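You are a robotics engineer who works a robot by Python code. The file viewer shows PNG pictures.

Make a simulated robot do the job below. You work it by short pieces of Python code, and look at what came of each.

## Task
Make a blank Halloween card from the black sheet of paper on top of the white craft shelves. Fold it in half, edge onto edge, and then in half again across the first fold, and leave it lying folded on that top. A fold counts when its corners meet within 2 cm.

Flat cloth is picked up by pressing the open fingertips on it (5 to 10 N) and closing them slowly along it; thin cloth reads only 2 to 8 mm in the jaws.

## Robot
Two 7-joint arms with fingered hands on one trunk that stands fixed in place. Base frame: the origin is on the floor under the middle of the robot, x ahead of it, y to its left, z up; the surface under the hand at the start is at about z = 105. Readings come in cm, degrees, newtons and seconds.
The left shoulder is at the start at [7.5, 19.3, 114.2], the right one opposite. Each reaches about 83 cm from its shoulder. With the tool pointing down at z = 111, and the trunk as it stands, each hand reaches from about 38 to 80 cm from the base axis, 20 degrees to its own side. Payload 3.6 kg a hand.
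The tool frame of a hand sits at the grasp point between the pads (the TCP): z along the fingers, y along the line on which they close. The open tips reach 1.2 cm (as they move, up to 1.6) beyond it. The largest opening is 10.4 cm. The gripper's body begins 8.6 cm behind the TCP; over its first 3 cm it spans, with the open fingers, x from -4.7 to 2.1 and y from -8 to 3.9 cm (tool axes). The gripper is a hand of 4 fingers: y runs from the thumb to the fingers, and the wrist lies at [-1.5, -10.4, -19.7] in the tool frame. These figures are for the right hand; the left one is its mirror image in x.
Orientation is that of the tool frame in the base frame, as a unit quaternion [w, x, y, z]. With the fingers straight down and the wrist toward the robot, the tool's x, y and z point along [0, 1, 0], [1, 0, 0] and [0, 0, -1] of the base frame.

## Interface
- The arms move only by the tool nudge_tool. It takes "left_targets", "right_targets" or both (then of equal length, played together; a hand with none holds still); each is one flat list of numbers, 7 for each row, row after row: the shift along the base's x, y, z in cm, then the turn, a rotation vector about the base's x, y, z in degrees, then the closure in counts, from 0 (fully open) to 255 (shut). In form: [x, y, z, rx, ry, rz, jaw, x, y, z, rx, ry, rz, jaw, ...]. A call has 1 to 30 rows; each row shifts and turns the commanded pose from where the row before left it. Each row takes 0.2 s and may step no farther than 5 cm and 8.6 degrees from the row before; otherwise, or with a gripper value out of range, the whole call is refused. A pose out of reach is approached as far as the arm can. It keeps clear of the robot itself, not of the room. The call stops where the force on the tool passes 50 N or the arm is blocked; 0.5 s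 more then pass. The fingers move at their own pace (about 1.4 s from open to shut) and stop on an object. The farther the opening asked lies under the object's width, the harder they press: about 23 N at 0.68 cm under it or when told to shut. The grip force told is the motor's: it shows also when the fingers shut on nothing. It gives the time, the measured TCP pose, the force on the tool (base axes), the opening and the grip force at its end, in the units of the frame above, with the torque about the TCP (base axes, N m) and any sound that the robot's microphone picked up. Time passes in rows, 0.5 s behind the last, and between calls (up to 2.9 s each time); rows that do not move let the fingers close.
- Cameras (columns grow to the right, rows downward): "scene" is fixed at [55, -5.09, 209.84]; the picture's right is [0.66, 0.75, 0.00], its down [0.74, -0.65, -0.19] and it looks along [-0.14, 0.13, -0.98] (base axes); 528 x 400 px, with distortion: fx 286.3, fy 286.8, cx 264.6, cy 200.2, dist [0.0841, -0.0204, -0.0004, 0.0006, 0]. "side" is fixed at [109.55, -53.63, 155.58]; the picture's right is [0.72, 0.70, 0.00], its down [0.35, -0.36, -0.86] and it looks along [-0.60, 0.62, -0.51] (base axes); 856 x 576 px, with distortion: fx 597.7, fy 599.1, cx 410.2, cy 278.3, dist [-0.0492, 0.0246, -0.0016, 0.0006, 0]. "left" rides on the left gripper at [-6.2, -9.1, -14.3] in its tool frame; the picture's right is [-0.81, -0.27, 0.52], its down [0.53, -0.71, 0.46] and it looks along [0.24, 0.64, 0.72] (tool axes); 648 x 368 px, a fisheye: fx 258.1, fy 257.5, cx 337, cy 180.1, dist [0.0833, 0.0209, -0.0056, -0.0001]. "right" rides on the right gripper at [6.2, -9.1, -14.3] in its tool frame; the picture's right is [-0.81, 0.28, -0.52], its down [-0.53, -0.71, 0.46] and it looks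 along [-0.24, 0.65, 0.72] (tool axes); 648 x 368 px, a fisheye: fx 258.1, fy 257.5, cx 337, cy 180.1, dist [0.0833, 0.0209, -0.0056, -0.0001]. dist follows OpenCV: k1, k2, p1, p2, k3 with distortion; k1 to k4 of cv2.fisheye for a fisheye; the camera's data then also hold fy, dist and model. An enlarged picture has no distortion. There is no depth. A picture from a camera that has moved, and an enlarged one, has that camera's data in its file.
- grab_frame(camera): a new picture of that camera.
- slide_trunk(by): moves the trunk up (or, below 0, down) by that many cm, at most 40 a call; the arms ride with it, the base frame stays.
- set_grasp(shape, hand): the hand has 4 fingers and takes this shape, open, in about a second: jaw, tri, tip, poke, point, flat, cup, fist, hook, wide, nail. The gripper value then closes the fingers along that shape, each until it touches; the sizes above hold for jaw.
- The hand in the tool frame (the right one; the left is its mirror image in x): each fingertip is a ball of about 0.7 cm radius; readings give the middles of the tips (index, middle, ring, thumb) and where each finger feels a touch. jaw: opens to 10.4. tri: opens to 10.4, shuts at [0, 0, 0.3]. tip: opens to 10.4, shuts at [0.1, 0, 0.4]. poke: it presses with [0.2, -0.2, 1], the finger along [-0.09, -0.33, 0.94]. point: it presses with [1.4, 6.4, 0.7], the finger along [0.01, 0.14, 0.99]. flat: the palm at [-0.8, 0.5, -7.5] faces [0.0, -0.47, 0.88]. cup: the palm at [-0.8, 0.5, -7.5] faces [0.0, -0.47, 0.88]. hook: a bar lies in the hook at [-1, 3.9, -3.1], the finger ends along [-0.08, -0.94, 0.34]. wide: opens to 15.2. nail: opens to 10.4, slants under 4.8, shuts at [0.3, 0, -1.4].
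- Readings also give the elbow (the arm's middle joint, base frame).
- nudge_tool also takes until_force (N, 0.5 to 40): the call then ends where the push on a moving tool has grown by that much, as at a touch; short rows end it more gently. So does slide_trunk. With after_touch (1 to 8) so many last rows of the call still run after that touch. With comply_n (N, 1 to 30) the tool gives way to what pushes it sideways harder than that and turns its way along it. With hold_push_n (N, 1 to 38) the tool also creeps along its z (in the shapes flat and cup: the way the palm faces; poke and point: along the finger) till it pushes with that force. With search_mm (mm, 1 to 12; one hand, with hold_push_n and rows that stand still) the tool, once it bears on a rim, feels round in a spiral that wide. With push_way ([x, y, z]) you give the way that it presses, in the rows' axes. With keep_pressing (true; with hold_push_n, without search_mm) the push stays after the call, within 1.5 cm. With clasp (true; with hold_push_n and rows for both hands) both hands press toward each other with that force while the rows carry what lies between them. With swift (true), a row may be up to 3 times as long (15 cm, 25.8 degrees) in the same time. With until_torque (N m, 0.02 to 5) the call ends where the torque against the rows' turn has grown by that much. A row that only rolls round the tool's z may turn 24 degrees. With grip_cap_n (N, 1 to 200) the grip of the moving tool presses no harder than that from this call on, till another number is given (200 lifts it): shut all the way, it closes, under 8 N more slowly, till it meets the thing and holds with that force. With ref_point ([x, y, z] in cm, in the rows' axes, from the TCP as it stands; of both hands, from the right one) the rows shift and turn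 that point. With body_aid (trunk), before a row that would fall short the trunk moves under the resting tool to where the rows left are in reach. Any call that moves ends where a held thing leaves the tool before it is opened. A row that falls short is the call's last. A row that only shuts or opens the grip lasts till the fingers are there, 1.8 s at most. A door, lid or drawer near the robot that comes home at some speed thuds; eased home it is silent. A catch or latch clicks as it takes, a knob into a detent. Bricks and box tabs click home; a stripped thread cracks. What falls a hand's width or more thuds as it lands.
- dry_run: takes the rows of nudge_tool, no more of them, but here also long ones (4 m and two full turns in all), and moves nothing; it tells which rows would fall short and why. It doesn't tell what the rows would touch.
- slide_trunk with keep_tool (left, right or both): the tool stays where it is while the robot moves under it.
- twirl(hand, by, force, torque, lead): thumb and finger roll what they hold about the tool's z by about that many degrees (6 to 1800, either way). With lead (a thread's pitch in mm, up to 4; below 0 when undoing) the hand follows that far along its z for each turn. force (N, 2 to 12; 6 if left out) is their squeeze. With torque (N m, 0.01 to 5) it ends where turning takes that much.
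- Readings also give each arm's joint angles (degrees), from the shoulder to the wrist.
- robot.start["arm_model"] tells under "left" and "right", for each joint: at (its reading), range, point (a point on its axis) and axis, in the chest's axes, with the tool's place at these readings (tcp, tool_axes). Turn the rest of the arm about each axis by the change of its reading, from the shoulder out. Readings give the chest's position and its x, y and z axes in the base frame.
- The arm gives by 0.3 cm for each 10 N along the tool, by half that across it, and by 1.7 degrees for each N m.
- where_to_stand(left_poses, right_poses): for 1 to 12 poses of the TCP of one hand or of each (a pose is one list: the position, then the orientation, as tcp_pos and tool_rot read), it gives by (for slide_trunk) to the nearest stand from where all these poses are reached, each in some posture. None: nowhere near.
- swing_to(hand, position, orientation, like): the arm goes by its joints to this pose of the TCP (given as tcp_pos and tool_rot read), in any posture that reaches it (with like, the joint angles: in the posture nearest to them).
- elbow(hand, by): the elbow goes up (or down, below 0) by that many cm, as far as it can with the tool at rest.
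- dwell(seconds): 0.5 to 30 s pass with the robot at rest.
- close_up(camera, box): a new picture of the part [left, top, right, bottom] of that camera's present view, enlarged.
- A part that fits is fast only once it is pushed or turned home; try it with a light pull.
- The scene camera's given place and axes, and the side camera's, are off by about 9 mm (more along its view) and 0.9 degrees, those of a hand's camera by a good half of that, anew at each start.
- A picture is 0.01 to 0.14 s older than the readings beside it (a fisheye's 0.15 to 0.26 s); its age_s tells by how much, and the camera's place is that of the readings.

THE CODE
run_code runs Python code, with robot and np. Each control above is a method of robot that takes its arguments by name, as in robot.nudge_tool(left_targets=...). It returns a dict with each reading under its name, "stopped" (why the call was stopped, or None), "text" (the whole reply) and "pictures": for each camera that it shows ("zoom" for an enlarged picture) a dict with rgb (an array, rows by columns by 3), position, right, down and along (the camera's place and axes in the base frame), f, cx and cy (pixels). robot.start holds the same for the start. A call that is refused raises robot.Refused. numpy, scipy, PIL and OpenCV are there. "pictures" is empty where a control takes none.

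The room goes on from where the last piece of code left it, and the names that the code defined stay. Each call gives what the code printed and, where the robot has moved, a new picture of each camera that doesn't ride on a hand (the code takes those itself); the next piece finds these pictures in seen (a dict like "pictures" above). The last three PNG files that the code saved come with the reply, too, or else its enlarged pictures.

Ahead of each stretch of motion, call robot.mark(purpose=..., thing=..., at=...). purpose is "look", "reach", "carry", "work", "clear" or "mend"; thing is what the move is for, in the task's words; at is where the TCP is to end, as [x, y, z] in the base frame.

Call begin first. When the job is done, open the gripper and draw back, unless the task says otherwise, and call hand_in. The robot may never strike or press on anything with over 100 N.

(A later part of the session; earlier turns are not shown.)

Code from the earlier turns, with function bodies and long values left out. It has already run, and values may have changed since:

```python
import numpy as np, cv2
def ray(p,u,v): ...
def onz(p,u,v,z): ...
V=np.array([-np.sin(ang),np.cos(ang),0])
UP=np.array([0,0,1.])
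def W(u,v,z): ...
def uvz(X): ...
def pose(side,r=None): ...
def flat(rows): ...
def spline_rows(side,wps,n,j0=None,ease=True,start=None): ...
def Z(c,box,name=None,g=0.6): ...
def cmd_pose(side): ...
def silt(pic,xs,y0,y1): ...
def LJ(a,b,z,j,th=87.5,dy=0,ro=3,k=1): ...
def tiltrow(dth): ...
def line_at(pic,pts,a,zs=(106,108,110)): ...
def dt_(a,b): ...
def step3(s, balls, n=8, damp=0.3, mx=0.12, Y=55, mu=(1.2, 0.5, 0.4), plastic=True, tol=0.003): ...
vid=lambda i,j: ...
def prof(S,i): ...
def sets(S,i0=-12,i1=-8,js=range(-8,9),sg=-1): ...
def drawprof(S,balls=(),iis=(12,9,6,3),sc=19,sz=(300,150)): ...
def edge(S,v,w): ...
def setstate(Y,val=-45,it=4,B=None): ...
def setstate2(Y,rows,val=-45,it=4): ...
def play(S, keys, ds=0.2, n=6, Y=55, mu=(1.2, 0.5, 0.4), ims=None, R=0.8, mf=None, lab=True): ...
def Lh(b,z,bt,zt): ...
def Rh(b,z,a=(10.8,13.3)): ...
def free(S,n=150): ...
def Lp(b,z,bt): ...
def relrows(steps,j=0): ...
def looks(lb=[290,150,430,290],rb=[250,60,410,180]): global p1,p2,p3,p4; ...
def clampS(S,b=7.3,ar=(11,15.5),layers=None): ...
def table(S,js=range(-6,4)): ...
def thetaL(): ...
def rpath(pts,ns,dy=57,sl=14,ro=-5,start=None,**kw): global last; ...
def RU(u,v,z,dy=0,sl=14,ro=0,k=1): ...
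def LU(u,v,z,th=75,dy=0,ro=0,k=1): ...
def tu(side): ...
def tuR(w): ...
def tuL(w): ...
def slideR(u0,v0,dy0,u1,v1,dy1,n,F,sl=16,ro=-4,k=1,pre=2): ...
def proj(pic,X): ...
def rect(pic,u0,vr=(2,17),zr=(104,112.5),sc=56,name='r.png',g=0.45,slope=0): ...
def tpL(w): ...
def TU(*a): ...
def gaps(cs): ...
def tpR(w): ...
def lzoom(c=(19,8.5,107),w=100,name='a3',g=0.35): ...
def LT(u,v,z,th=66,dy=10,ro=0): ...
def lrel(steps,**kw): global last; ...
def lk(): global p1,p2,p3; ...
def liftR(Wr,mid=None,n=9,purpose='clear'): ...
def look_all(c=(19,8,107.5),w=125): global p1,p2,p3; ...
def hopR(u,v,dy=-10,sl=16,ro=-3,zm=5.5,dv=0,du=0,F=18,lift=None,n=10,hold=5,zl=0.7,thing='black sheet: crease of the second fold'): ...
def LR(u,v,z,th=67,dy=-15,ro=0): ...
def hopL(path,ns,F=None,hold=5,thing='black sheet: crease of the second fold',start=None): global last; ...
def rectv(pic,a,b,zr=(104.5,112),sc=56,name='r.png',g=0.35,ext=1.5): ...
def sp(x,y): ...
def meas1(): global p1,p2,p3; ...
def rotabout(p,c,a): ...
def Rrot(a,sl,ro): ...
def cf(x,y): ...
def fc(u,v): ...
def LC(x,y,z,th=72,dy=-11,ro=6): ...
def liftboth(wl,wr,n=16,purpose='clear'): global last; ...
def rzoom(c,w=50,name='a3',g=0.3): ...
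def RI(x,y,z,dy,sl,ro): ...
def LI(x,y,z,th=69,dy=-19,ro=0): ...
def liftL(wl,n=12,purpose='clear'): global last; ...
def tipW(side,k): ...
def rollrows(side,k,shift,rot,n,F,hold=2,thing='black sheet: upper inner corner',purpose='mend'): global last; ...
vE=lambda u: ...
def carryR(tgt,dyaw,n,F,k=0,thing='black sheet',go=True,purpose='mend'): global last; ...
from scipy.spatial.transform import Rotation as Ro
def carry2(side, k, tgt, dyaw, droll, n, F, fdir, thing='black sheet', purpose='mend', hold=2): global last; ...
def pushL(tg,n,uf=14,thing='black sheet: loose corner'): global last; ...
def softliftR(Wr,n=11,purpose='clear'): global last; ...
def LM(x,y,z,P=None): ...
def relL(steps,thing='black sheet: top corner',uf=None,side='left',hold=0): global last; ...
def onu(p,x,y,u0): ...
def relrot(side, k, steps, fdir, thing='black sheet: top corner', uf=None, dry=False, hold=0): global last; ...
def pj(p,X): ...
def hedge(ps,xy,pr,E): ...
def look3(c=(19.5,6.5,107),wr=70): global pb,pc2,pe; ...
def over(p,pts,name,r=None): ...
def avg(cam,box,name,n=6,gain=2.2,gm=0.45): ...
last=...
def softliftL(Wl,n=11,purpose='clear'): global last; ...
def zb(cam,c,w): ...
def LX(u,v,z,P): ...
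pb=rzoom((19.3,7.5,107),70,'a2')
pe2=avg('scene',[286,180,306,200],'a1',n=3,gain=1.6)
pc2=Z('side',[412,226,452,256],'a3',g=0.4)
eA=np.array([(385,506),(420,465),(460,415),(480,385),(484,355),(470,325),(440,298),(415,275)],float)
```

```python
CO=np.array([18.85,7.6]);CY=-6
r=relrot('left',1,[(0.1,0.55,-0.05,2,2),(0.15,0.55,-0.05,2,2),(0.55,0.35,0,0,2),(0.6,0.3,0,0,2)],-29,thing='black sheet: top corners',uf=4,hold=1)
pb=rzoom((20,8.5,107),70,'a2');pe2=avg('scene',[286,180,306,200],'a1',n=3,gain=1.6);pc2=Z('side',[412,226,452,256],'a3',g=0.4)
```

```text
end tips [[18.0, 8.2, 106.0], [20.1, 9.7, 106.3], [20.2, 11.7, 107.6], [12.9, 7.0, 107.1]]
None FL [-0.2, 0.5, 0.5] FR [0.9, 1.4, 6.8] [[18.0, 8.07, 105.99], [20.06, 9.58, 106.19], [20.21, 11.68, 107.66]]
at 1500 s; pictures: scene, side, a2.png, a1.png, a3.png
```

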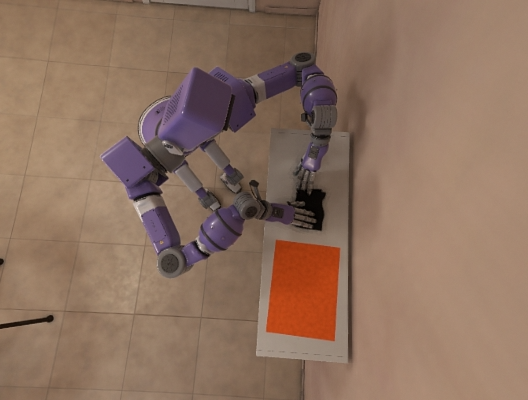

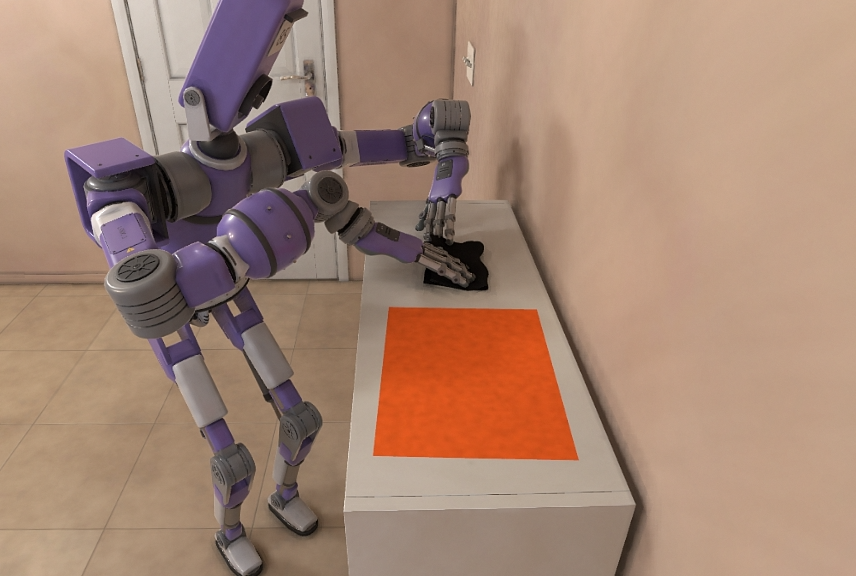

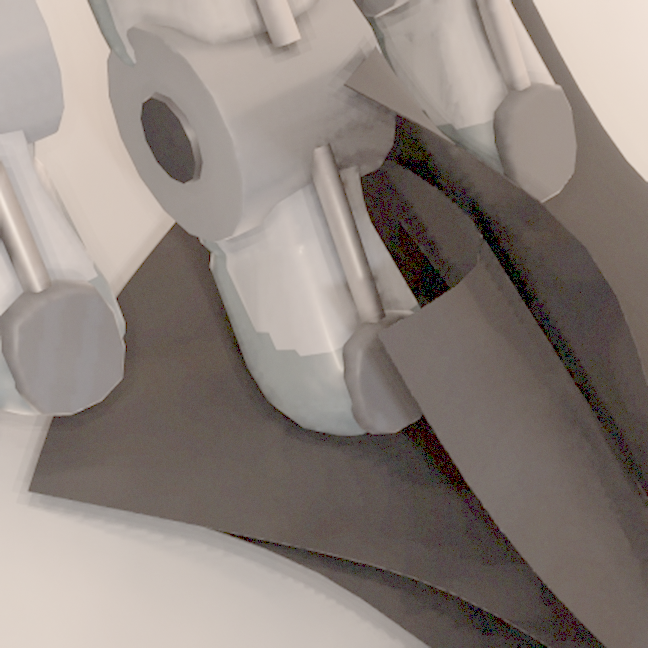

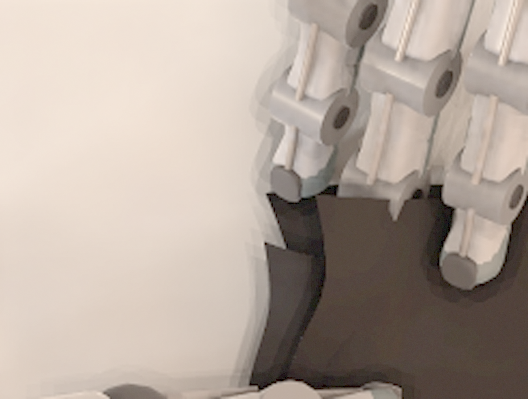

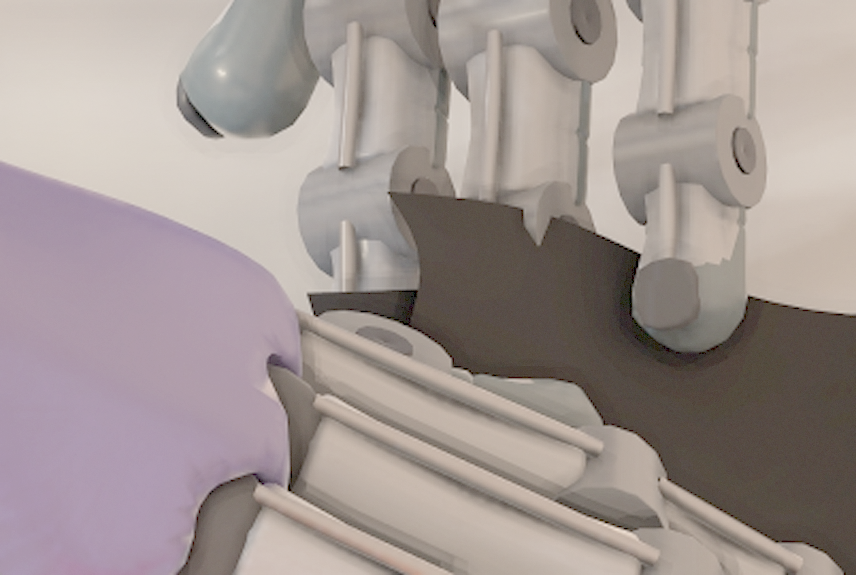

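```python
print('D',TU((pb,346,84),(pc2,388,192),(pe2,316,196)))
print('A',TU((pb,378,334),(pc2,306,293),(pe2,267,243)))
print('B',TU((pb,29,491),(pe2,265,194)))
print('ring nail',TU((pb,536,140),(pc2,664,293),(pe2,459,271)))
eA=np.array([(378,334),(420,312),(460,285),(478,262),(482,238)],float)
for xy in [(285,248),(300,252),(318,256)]: print(xy,hedge(pe2,xy,pb,eA))
for v in (8.5,9,9.5,10,10.5):
    for xy in [(482,238),(440,200),(395,165)]:
        o,d=ray(pb,*xy);o=np.array(o);d=np.array(d);t=((W(0,v,0)-o)@V)/(d@V);print(v,xy,uvz(o+t*d).round(2),end='; ')
    print()
print('mid nail',[uvz(onz(pb,385,375,z)).round(2) for z in (106.6,106.7)])
```

```text
D (array([ 19.39,   7.86, 108.79]), array([0.16, 0.13, 0.05]))
A (array([ 20.25,   6.86, 107.88]), array([0.16, 0.14, 0.08]))
B (array([ 18.59,   7.1 , 105.43]), array([0.07, 0.07]))
ring nail (array([ 20.76,  11.06, 108.01]), array([0.19, 0.13, 0.1 ]))
(285, 248) (array([ 20.54,   7.24, 108.44]), np.float64(10.0))
(300, 252) (array([ 20.58,   7.58, 108.26]), np.float64(14.9))
(318, 256) (array([ 20.62,   8.  , 108.08]), np.float64(17.7))
8.5 (482, 238) [ 20.51   8.5  108.27]; 8.5 (440, 200) [ 20.14   8.5  108.34]; 8.5 (395, 165) [ 19.77   8.5  108.38]; 
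9 (482, 238) [ 20.52   9.   108.06]; 9 (440, 200) [ 20.14   9.   108.13]; 9 (395, 165) [ 19.76   9.   108.17]; 
9.5 (482, 238) [ 20.54   9.5  107.85]; 9.5 (440, 200) [ 20.15   9.5  107.93]; 9.5 (395, 165) [ 19.75   9.5  107.97]; 
10 (482, 238) [ 20.56  10.   107.64]; 10 (440, 200) [ 20.16  10.   107.72]; 10 (395, 165) [ 19.75  10.   107.76]; 
10.5 (482, 238) [ 20.58  10.5  107.43]; 10.5 (440, 200) [ 20.16  10.5  107.51]; 10.5 (395, 165) [ 19.74  10.5  107.56]; 
mid nail [array([ 20.37,   9.21, 106.6 ]), array([ 20.36,   9.01, 106.7 ])]
at 1500 s; pictures: none, as the robot has not moved
```

```python
r=relrot('left',1,[(0.2,0.5,0.0,0,2),(0.15,0.45,0.15,-3,2),(0,0,0.6,-9,3)],-29,thing='black sheet: top corners',uf=4,hold=1)
pb=rzoom((20,8.5,107.8),80,'a2');pe2=avg('scene',[286,180,306,200],'a1',n=3,gain=1.6);pc2=Z('side',[412,222,452,252],'a3',g=0.4)
for P in [(-10,30,-45),(-10,30,-55),(-20,30,-50),(0,34,-55)]:
    w=RU(20.3,8.4,2.3,*P,0);print(P,tuR(w))
    rows=spline_rows('right',[w],16,j0=0,start=cmd_pose('right'));print(robot.dry_run(right_targets=flat(rows))['text'][:150].split('\n')[0])
```

```text
end tips [[18.3, 9.1, 107.2], [20.4, 10.6, 107.0], [20.6, 12.7, 107.9], [13.4, 8.2, 109.0]]
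None FL [0.1, -1.0, -0.4] FR [0.0, -0.3, 7.1] [[18.49, 9.01, 107.28], [20.55, 10.52, 106.99], [20.81, 12.86, 108.04]]
(-10, 30, -45) [[20.3, 8.4, 107.3], [22.3, 9.8, 108.1], [23.7, 9.6, 110.0], [17.5, 4.0, 108.0]]
every row is in reach
(-10, 30, -55) [[20.3, 8.4, 107.3], [22.0, 10.0, 108.4], [23.2, 9.9, 110.4], [17.8, 3.7, 107.7]]
every row is in reach
(-20, 30, -50) [[20.3, 8.4, 107.3], [22.4, 9.6, 108.3], [23.7, 9.2, 110.2], [16.9, 4.4, 107.9]]
every row is in reach
(0, 34, -55) [[20.3, 8.4, 107.3], [21.7, 10.4, 108.2], [22.9, 10.6, 110.3], [18.6, 3.4, 108.1]]
every row is in reach
at 1502 s; pictures: scene, side, a2.png, a1.png, a3.png
```

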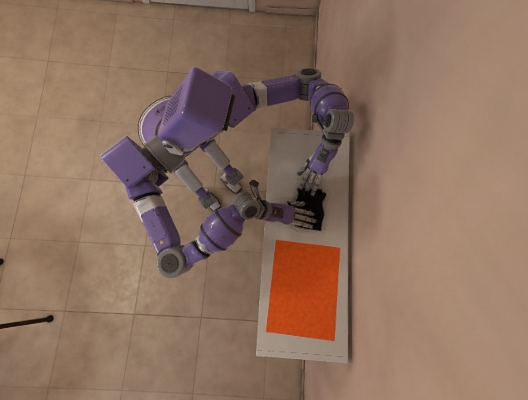

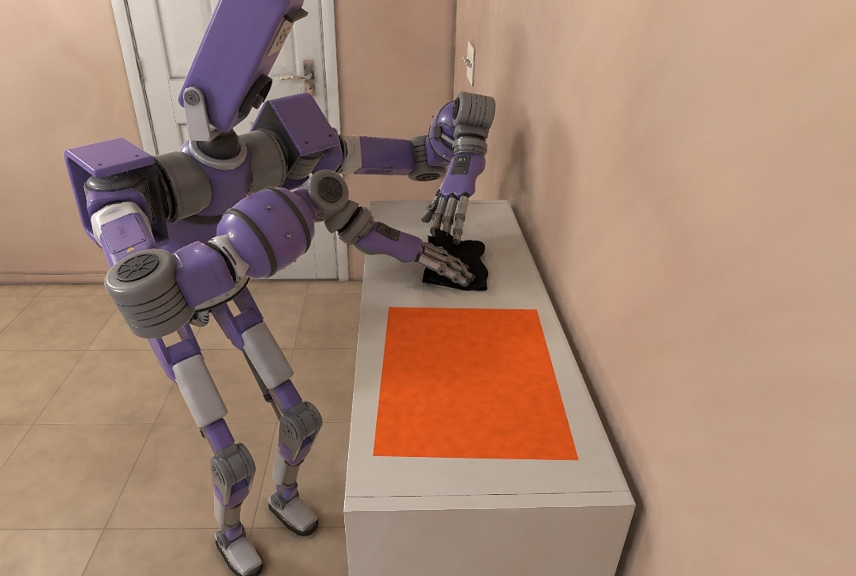

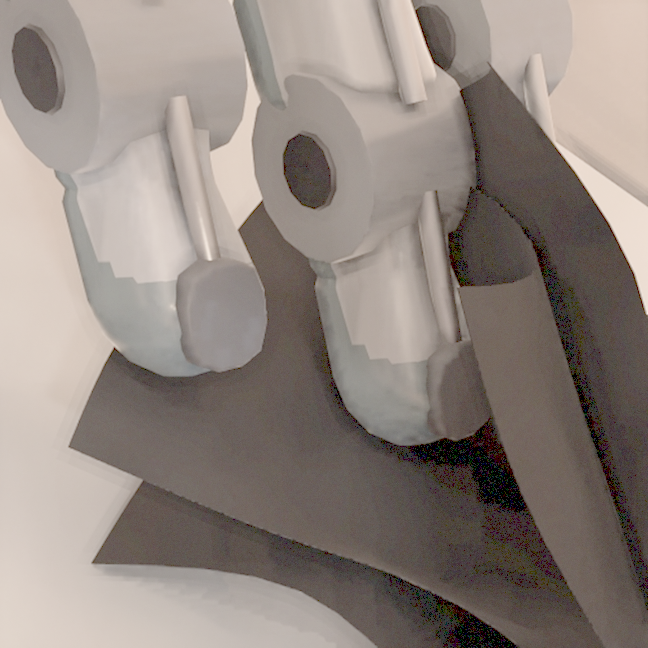

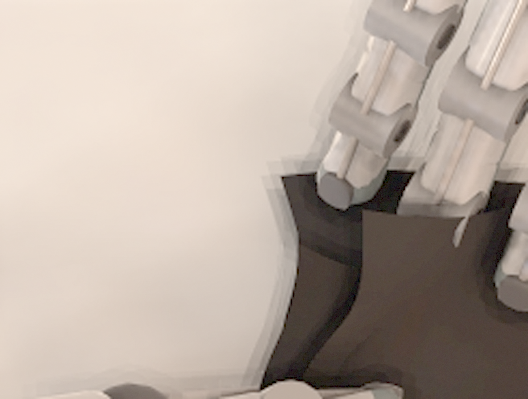

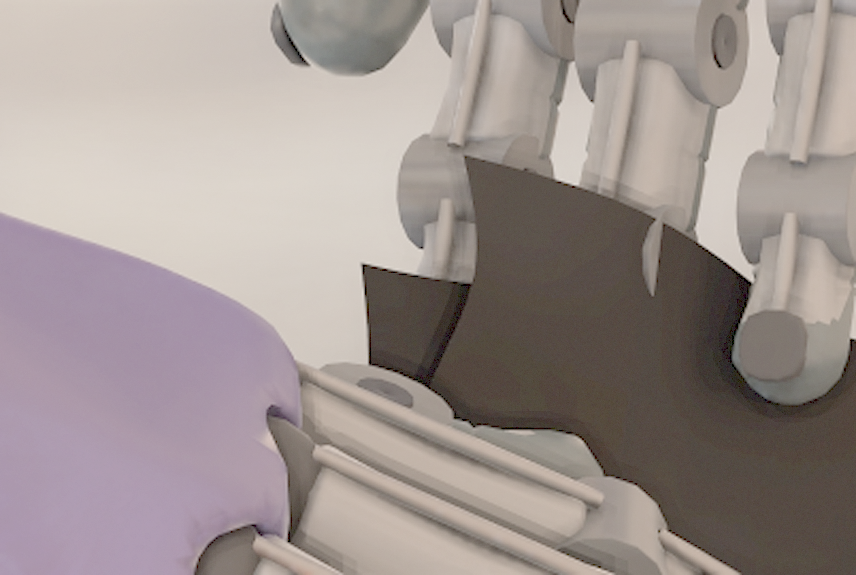

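```python
print('D',TU((pb,489,63),(pc2,463,155),(pe2,363,211)))
print('A',TU((pb,460,287),(pc2,361,264),(pe2,299,243)))
print('B',TU((pb,69,446),(pe2,282,176)),'C',uvz(onz(pb,92,562,105.0)))
eD=np.array([(463,155),(530,172),(600,194),(660,220),(710,252),(750,282)],float)
for xy in [(390,213),(420,216),(450,217),(480,213)]: print('Dleft',xy,hedge(pe2,xy,pc2,eD))
eF=np.array([(463,155),(473,200),(477,250),(470,295),(452,340),(428,385)],float)
for xy in [(363,235),(362,265),(353,300),(335,330),(312,360)]: print('Dfront',xy,hedge(pe2,xy,pc2,eF))
eA=np.array([(361,264),(410,273),(470,283)],float)
for xy in [(320,253),(345,261)]: print('Aleft',xy,hedge(pe2,xy,pc2,eA))
print('mid nail',[uvz(onz(pb,465,392,z)).round(2) for z in (107.3,107.4,107.5)])
print('index nail',TU((pb,222,315),(pe2,336,191)))
print(uvz(pose('left')[0]+pose('left')[1]@np.array([1.5,-10.4,-19.7])).round(1))
```

```text
D (array([ 20.04,   8.67, 110.26]), array([0.07, 0.07, 0.05]))
A (array([ 20.55,   7.43, 109.13]), array([0.07, 0.08, 0.04]))
B (array([ 18.41,   7.39, 106.3 ]), array([0.03, 0.03])) C [ 18.83   8.02 105.  ]
Dleft (390, 213) (array([ 19.93,   9.38, 109.48]), np.float64(34.2))
Dleft (420, 216) (array([ 19.98,  10.03, 109.48]), np.float64(17.7))
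Dleft (450, 217) (array([ 19.97,  10.68, 109.42]), np.float64(0.6))
Dleft (480, 213) (array([ 19.75,  11.41, 108.88]), np.float64(0.7))
Dfront (363, 235) (array([ 20.42,   8.81, 109.42]), np.float64(4.6))
Dfront (362, 265) (array([ 21.09,   8.78, 109.48]), np.float64(7.0))
Dfront (353, 300) (array([ 21.86,   8.59, 109.48]), np.float64(2.6))
Dfront (335, 330) (array([ 22.43,   8.27, 108.96]), np.float64(0.1))
Dfront (312, 360) (array([ 23.05,   7.81, 108.72]), np.float64(12.0))
Aleft (320, 253) (array([ 20.76,   7.93, 109.04]), np.float64(0.2))
Aleft (345, 261) (array([ 20.91,   8.48, 109.  ]), np.float64(0.3))
mid nail [array([ 21.11,  10.23, 107.3 ]), array([ 21.09,  10.  , 107.4 ]), array([ 21.08,   9.76, 107.5 ])]
index nail (array([ 19.  ,   8.45, 107.49]), array([0.02, 0.02]))
[  1.6  17.9 125.7]
at 1502 s; pictures: none, as the robot has not moved
```

```python
PQ=(-15,30,-52)
w=RU(21.0,8.9,6.3,*PQ,0);print(tuR(w))
p,R=pose('right');st=cmd_pose('right');dz=p[2]-st[0][2]
rows=[[0,0,max(dz,0)/2+0.08,0,0,0,0]]*2+[[0,0,0.2,0,0,0,0]]*2+[[0,0,0.3,0,0,0,0],[0,0,0.45,0,0,0,0],[0,0,0.6,0,0,0,0]]
s2=(st[0]+UP*sum(r[2] for r in rows),st[1])
wm=RU(24.5,10.0,7.3,-11,24,-22,0)
rows+=spline_rows('right',[(s2[0]+UP*2.6,st[1],0),wm,w],14,j0=0,start=s2)
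t=robot.dry_run(right_targets=flat(rows))['text'][:21];print(t)
P,Rr=st[0].copy(),st[1].copy()
for i,r_ in enumerate(rows):
    P=P+np.array(r_[:3]);Rr=Ro.from_rotvec(np.radians(r_[3:6])).as_matrix()@Rr
    if i>=6 and i%2==0: print(i,tuR((P,Rr)))
if t.startswith('every'):
    robot.mark(purpose='mend',thing='black sheet: top corners',at=w[0].round(1).tolist())
    r=robot.nudge_tool(right_targets=flat(rows+[[0]*7]));last={**last,**r};print(r['stopped'],r['right_contact_force'],tu('right'))
pb=rzoom((20,8.5,108),80,'a2');pe2=avg('scene',[286,176,314,204],'a1',n=3,gain=1.6);pc2=Z('side',[408,220,456,256],'a3',g=0.4)
```

```text
[[21.0, 8.9, 111.3], [23.0, 10.3, 112.3], [24.2, 10.1, 114.3], [18.0, 4.5, 111.8]]
every row is in reach
6 [[27.4, 13.1, 108.0], [29.9, 13.8, 107.5], [32.0, 12.6, 107.9], [24.1, 9.3, 109.6]]
8 [[27.3, 13.2, 110.9], [29.8, 13.8, 110.5], [31.8, 12.7, 110.9], [24.0, 9.3, 112.5]]
10 [[26.3, 12.2, 112.0], [28.8, 13.0, 111.8], [30.8, 11.9, 112.5], [23.0, 8.3, 113.3]]
12 [[25.1, 10.5, 112.3], [27.6, 11.3, 112.4], [29.5, 10.4, 113.5], [21.7, 6.5, 113.4]]
14 [[23.7, 9.7, 112.3], [26.1, 10.7, 112.7], [27.9, 10.0, 114.1], [20.4, 5.7, 113.2]]
16 [[22.5, 9.3, 112.1], [24.7, 10.4, 112.8], [26.3, 9.9, 114.5], [19.2, 5.1, 112.9]]
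18 [[21.6, 9.0, 111.7], [23.7, 10.3, 112.6], [25.1, 9.9, 114.5], [18.5, 4.7, 112.4]]
20 [[21.0, 8.9, 111.3], [23.0, 10.3, 112.3], [24.2, 10.1, 114.3], [18.0, 4.5, 111.8]]
None [0.1, -0.1, 0.1] [[21.2, 9.0, 111.5], [23.2, 10.3, 112.4], [24.4, 10.1, 114.4], [18.1, 4.7, 111.9]]
at 1507 s; pictures: scene, side, a2.png, a1.png, a3.png
```

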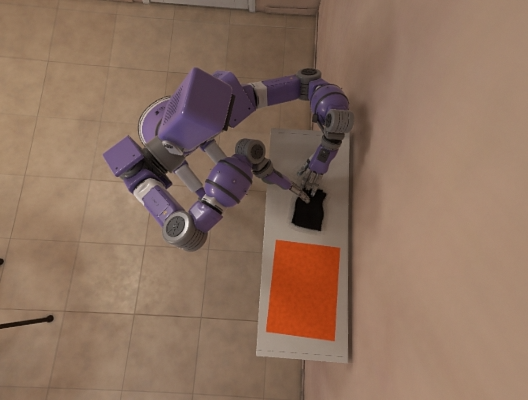

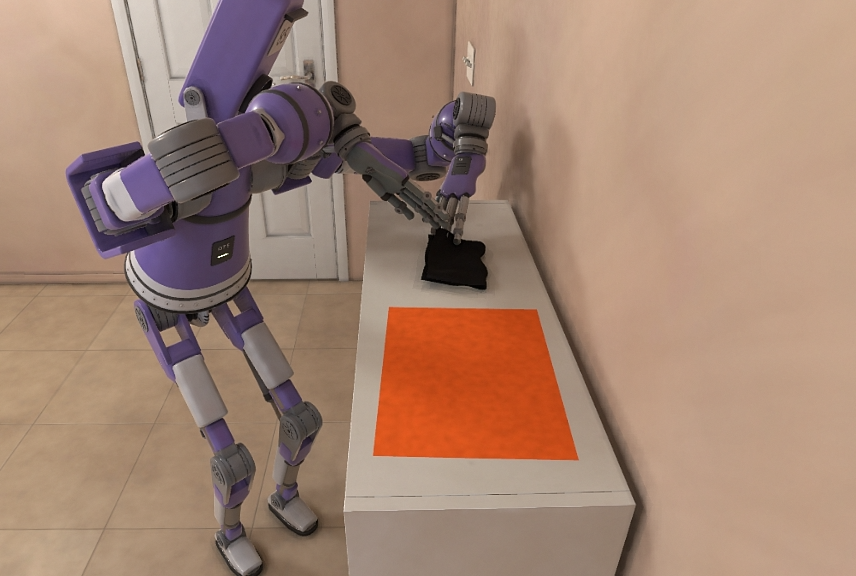

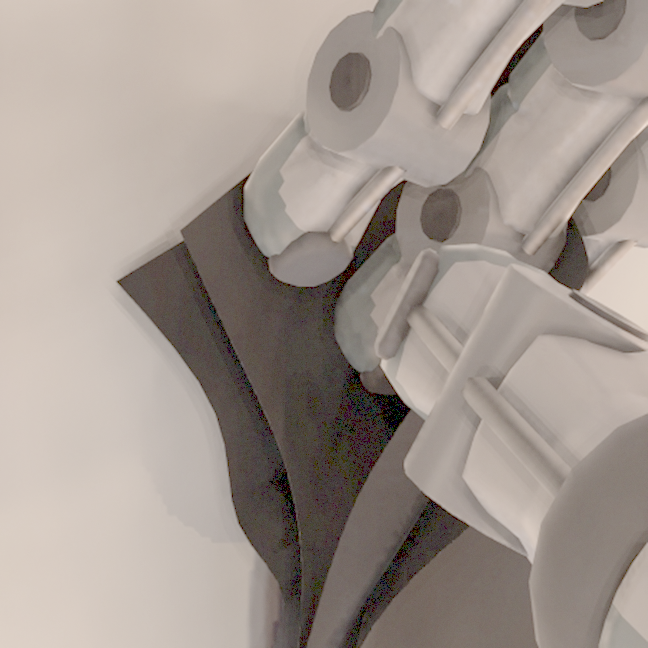

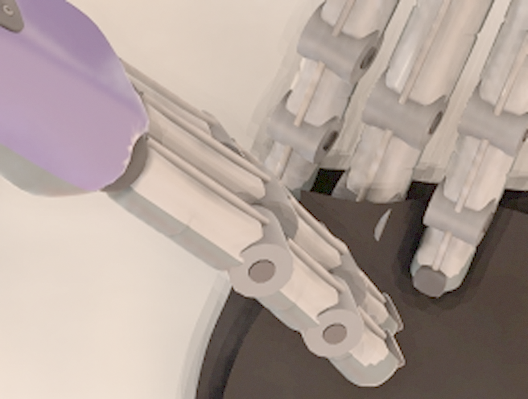

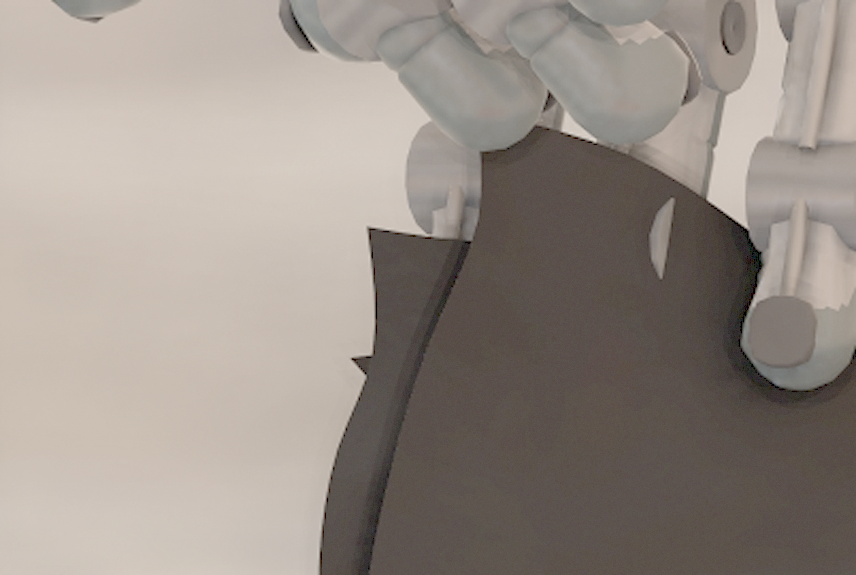

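```python
def hedge2(ps,xy,pr,E,z0=105,z1=112):
    best=None
    for z in np.arange(z0,z1,0.02):
        X=onz(ps,*xy,z);q=pj(pr,X)
        dd=min(np.linalg.norm(q-(a+np.clip((q-a)@(b-a)/((b-a)@(b-a)),0,1)*(b-a))) for a,b in zip(E[:-1],E[1:]))
        if best is None or dd<best[0]: best=(dd,uvz(X))
    return best[1].round(2),round(best[0],1)
eD=np.array([(480,112),(538,127),(620,150),(700,195),(750,232)],float)
for xy in [(300,191),(340,198),(380,203),(410,200)]: print('Dleft',xy,hedge2(pe2,xy,pc2,eD))
print('A',onu(pc2,368,228,20.3),'Dfront',onu(pc2,482,160,20.2),onu(pc2,470,240,21.2))
Ws=[RU(20.75,8.95,5.5,*PQ,0),RU(20.7,8.75,4.7,*PQ,0),RU(20.65,8.55,4.0,*PQ,0)]
rows=spline_rows('right',Ws,6,j0=0,start=cmd_pose('right'),ease=False)
print(robot.dry_run(right_targets=flat(rows))['text'][:21])
robot.mark(purpose='mend',thing='black sheet: top corners',at=Ws[-1][0].round(1).tolist())
r=robot.nudge_tool(right_targets=flat(rows+[[0]*7]),until_force=4);last={**last,**r};print(r['stopped'],r['right_contact_force'],tu('right'))
pb=rzoom((20,8.5,108),80,'a2');pe2=avg('scene',[286,176,314,204],'a1',n=3,gain=1.6);pc2=Z('side',[408,220,456,256],'a3',g=0.4)
```

```text
Dleft (300, 191) (array([ 19.63,   8.86, 110.38]), np.float64(0.0))
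Dleft (340, 198) (array([ 19.72,   9.88, 110.1 ]), np.float64(0.8))
Dleft (380, 203) (array([ 19.71,  10.93, 109.62]), np.float64(0.5))
Dleft (410, 200) (array([ 19.46,  11.78, 108.94]), np.float64(0.5))
A [ 20.3    7.47 109.21] Dfront [ 20.2    8.83 110.02] [ 21.2    8.59 109.46]
every row is in reach
None [0.1, -0.6, 0.7] [[20.8, 8.7, 109.2], [22.7, 10.1, 110.1], [23.9, 9.8, 112.1], [17.8, 4.3, 109.5]]
at 1509 s; pictures: scene, side, a2.png, a1.png, a3.png
```

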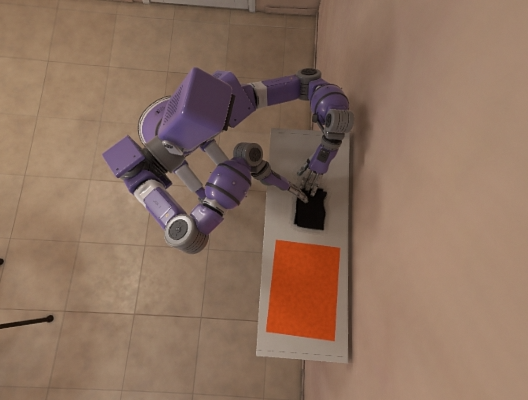

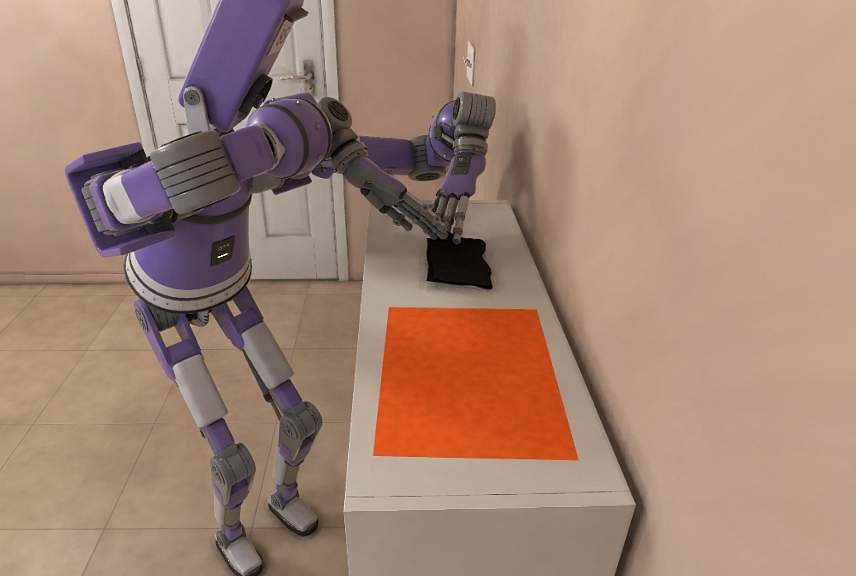

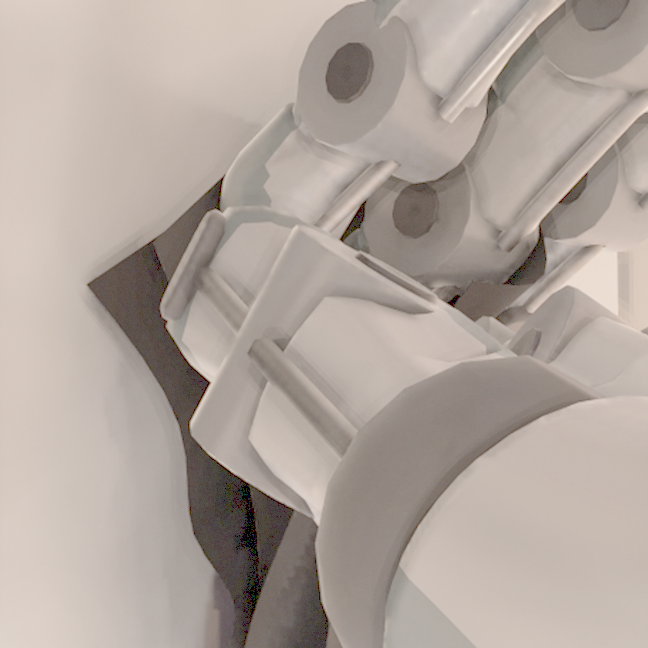

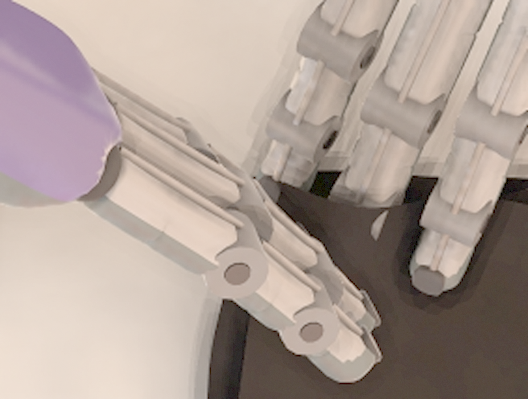

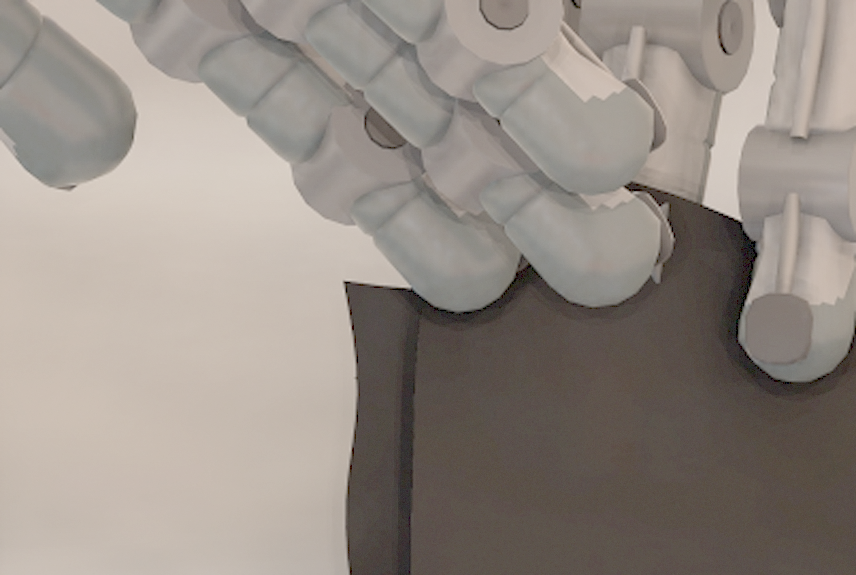

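```python
r=relL([(-0.05,-0.1,-0.8,2),(0,0.03,-0.6,2)],uf=3,hold=1,side='right',thing='black sheet: top corners')
pb=rzoom((20,8.5,107.5),80,'a2');pe2=avg('scene',[286,176,314,204],'a1',n=3,gain=1.6);pc2=Z('side',[408,220,456,256],'a3',g=0.4)
```

```text
None FL [-1.6, -0.3, -2.7] FR [0.8, 1.0, 1.8] [[20.71096034407583, 8.716736992516458, 107.78120074097338], [22.635937223534235, 10.030595939444849, 108.68852575502667], [23.83522371122427, 9.775818988937786, 110.68146344244552]]
at 1511 s; pictures: scene, side, a2.png, a1.png, a3.png
```

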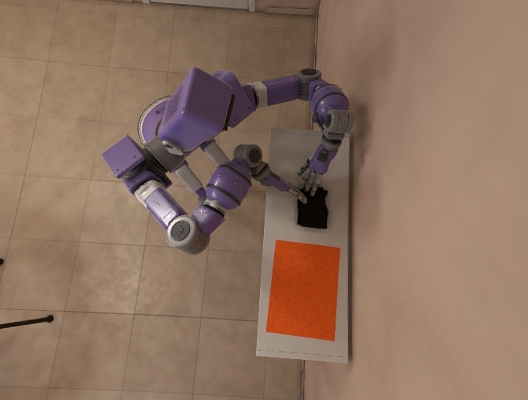

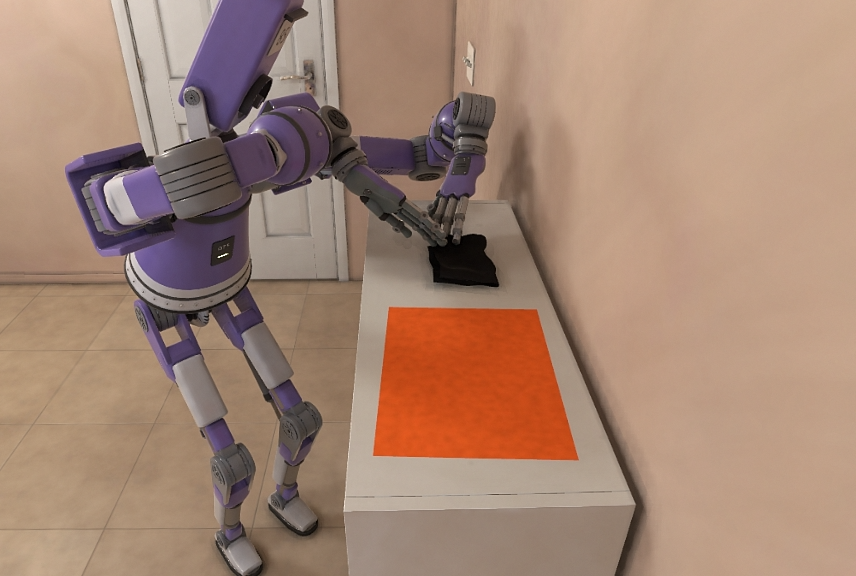

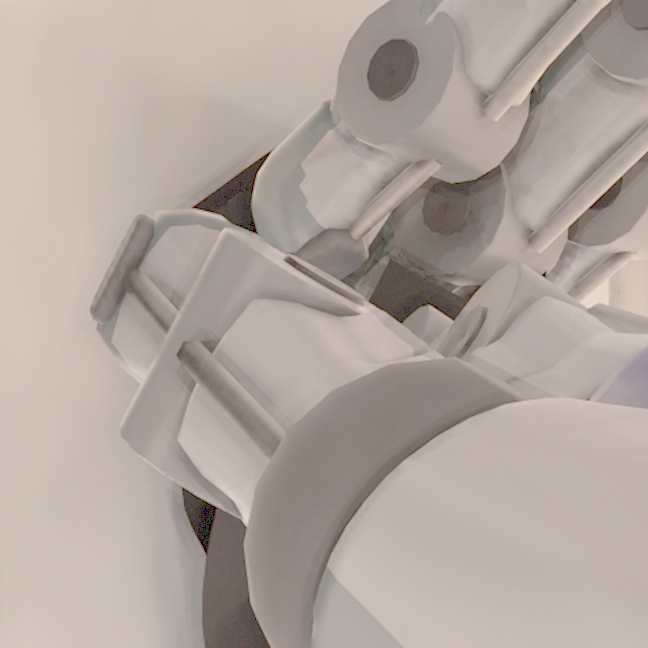

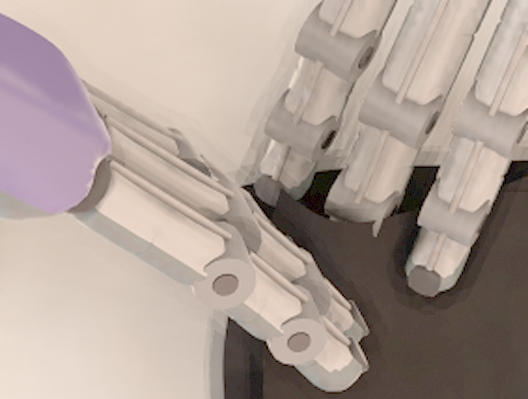

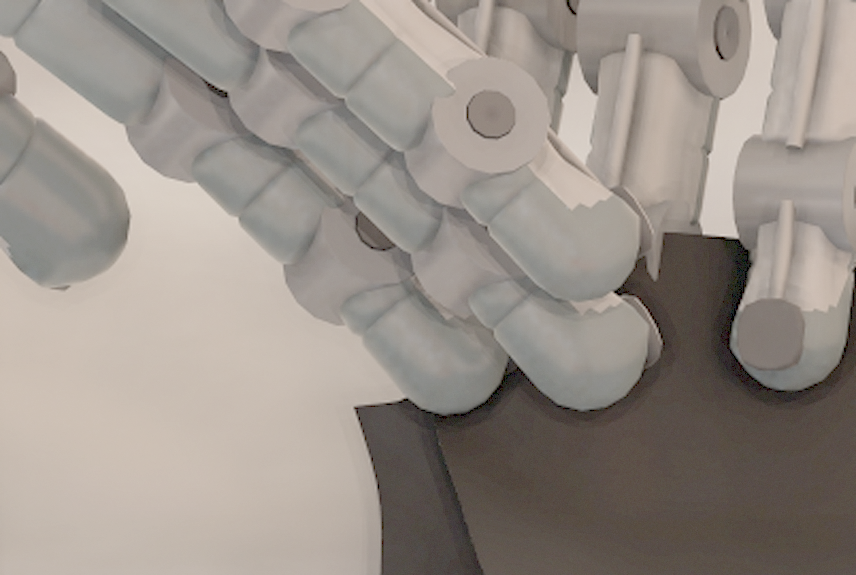

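```python
r=relL([(0,0,0.9,2)],side='right',thing='black sheet: top corners')
q1=Z('scene',[310,80,370,150],'a1',g=0.7);q2=Z('side',[420,75,540,165],'a2',g=0.7)
for P in [(82,-29,-14),(82,-41,-8),(78,-46,-8),(74,-50,-8),(78,-50,-3)]:
    w=LU(20.75,10.4,2.0,*P,1);print(P,tuL(w),uvz(w[0]+w[1]@np.array([1.5,-10.4,-19.7])).round(1))
    rows=spline_rows('left',[w],6,j0=0,start=cmd_pose('left'));print(robot.dry_run(left_targets=flat(rows))['text'][:120].split('\n')[0])
print(last.get('left_elbow'),uvz(np.array(last.get('left_elbow'))) if last.get('left_elbow') else '')
pc2=Z('side',[408,220,456,256],'a3',g=0.4)
```

```text
None FL [-1.3, 0.4, -1.3] FR [-0.6, -0.6, -0.2] [[20.429374182978595, 8.569463549295595, 108.5204022869677], [22.455281025151223, 10.061512331208109, 109.69602633368991], [23.65243175801951, 9.801971164184787, 111.6896332421383]]
(82, -29, -14) [[18.7, 8.9, 107.1], [20.8, 10.4, 107.0], [20.9, 12.6, 107.9], [13.6, 8.0, 108.6]] [  0.6  18.1 124.1]
every row is in reach
(82, -41, -8) [[18.4, 9.3, 107.3], [20.8, 10.4, 107.0], [21.4, 12.6, 107.6], [13.4, 9.7, 109.0]] [  3.5  23.8 123.7]
every row is in reach
(78, -46, -8) [[18.3, 9.6, 107.3], [20.8, 10.4, 107.0], [21.6, 12.5, 107.6], [13.3, 10.5, 108.8]] [  4.2  26.1 122.4]
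every row is in reach
(74, -50, -8) [[18.3, 9.8, 107.2], [20.8, 10.4, 107.0], [21.7, 12.5, 107.5], [13.2, 11.1, 108.5]] [  4.9  28.1 120.9]
every row is in reach
(78, -50, -3) [[18.3, 9.8, 107.3], [20.8, 10.4, 107.0], [21.7, 12.5, 107.4], [13.3, 11.2, 108.8]] [  5.5  28.5 121. ]
every row is in reach
[18.09, 48.1, 108.91] [-21.11  11.   108.91]
at 1513 s; pictures: scene, side, a1.png, a2.png, a3.png
```

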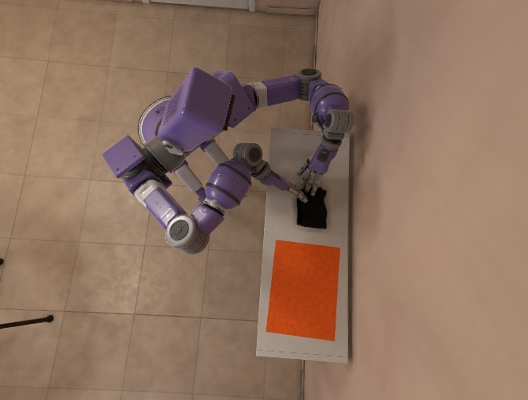

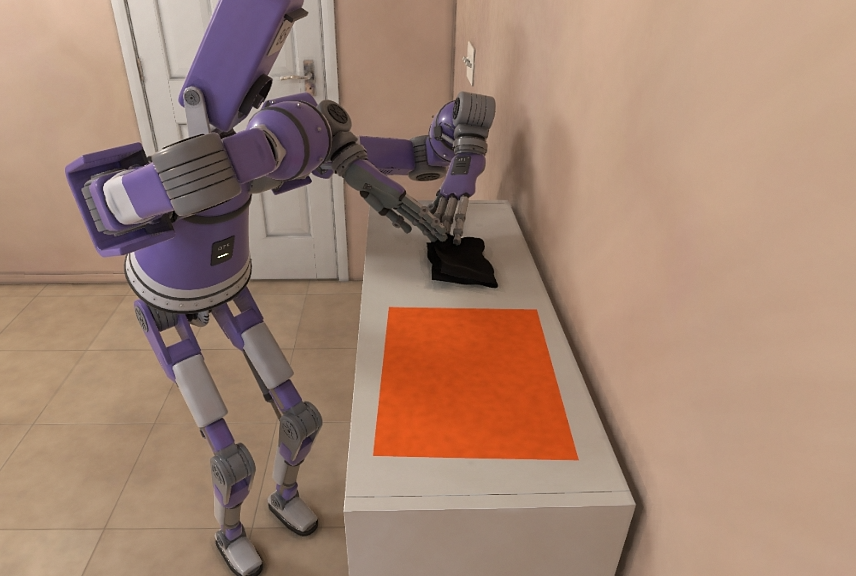

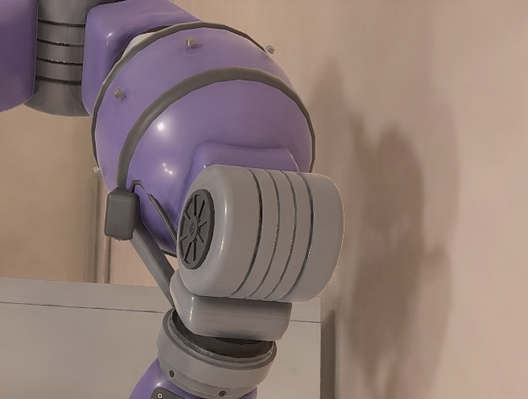

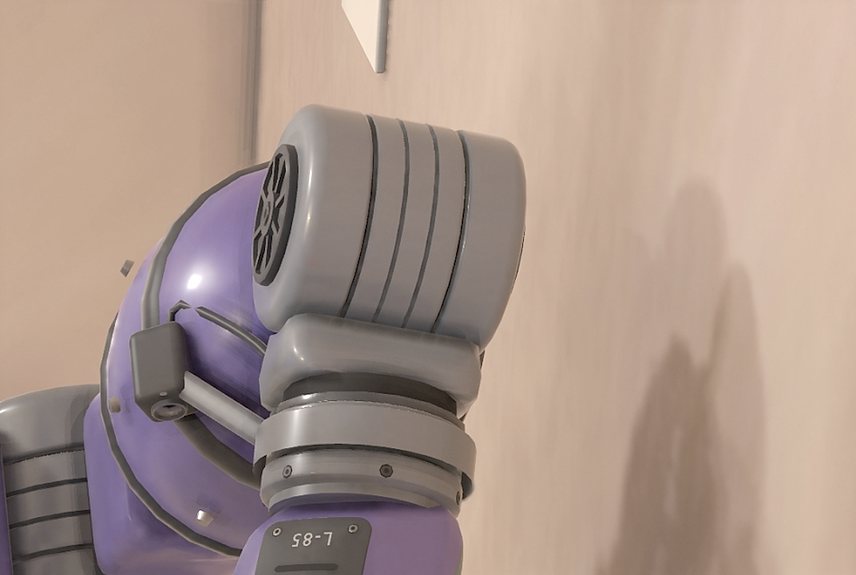

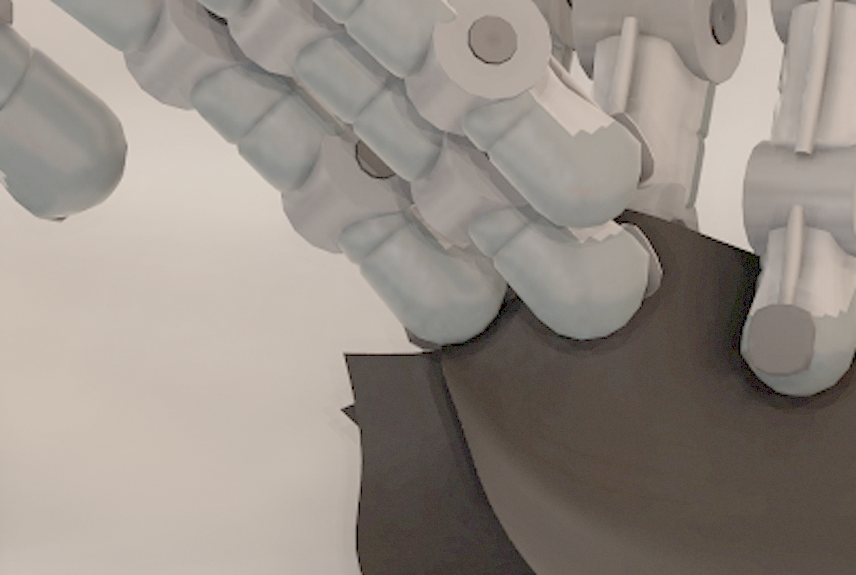

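```python
print('housing',TU((q1,344,215),(q2,527,190)))
pe2=avg('scene',[280,176,336,232],'a1',n=3,gain=1.8);p1=avg('side',[405,220,510,295],'a2',n=3,gain=2.0)
pb=rzoom((21,8.5,107.5),120,'a3')
print(tu('left'),tu('right'))
```

```text
housing (array([  0.89,  22.09, 126.85]), array([0.07, 0.07]))
[[18.4, 8.9, 107.2], [20.7, 10.5, 107.1], [20.6, 12.6, 107.9], [13.5, 8.0, 108.9]] [[20.4, 8.6, 108.5], [22.5, 10.1, 109.7], [23.7, 9.8, 111.7], [17.5, 4.3, 109.1]]
at 1513 s; pictures: a1.png, a2.png, a3.png
```

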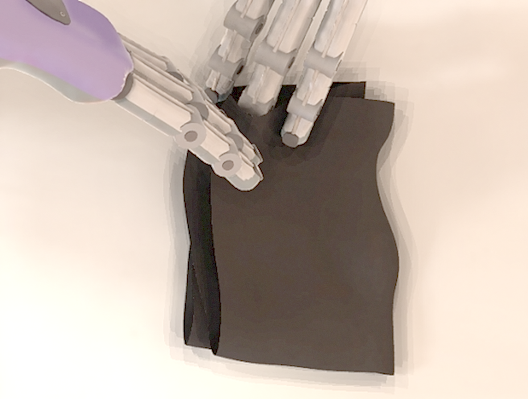

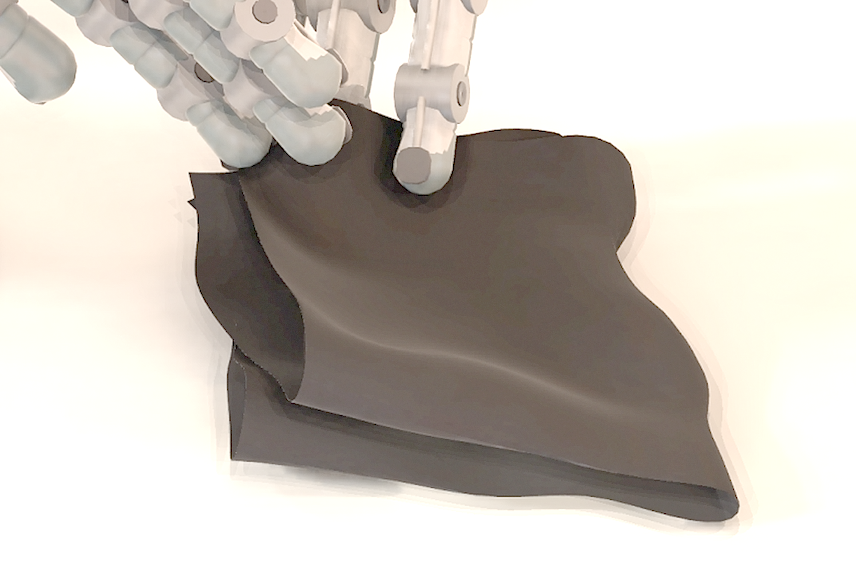

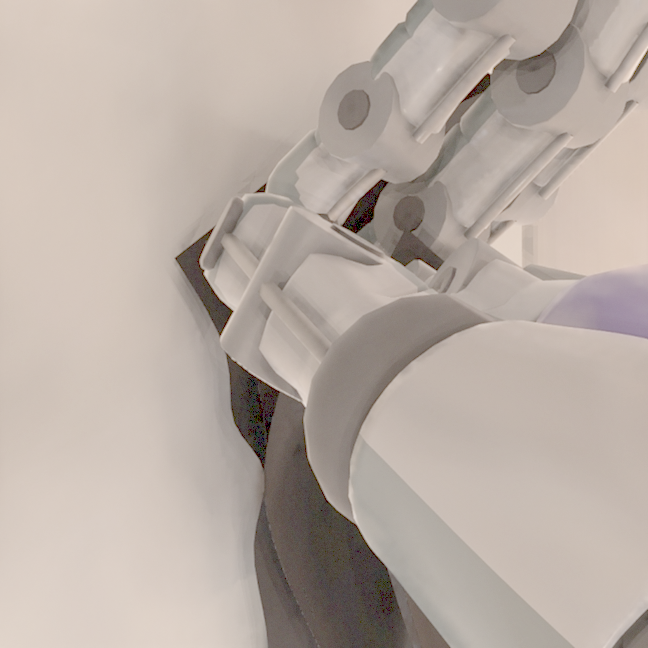

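```python
r=relL([(0.2,-0.2,1.2,2),(0.9,-0.8,1.6,3)],side='right',thing='black sheet: top corners',hold=1)
pb=rzoom((20,8.5,108),80,'a2');pe2=avg('scene',[286,176,314,204],'a1',n=3,gain=1.6);pc2=Z('side',[408,220,456,256],'a3',g=0.4)
```

```text
None FL [-0.2, 0.1, -0.4] FR [0.5, 0.5, -0.5] [[21.60807592040858, 7.592531125627281, 111.52305479365758], [23.602288881991857, 9.021587253239131, 112.42211722084953], [24.798008746165845, 8.77541617047019, 114.4182769851039]]
at 1514 s; pictures: scene, side, a2.png, a1.png, a3.png
```

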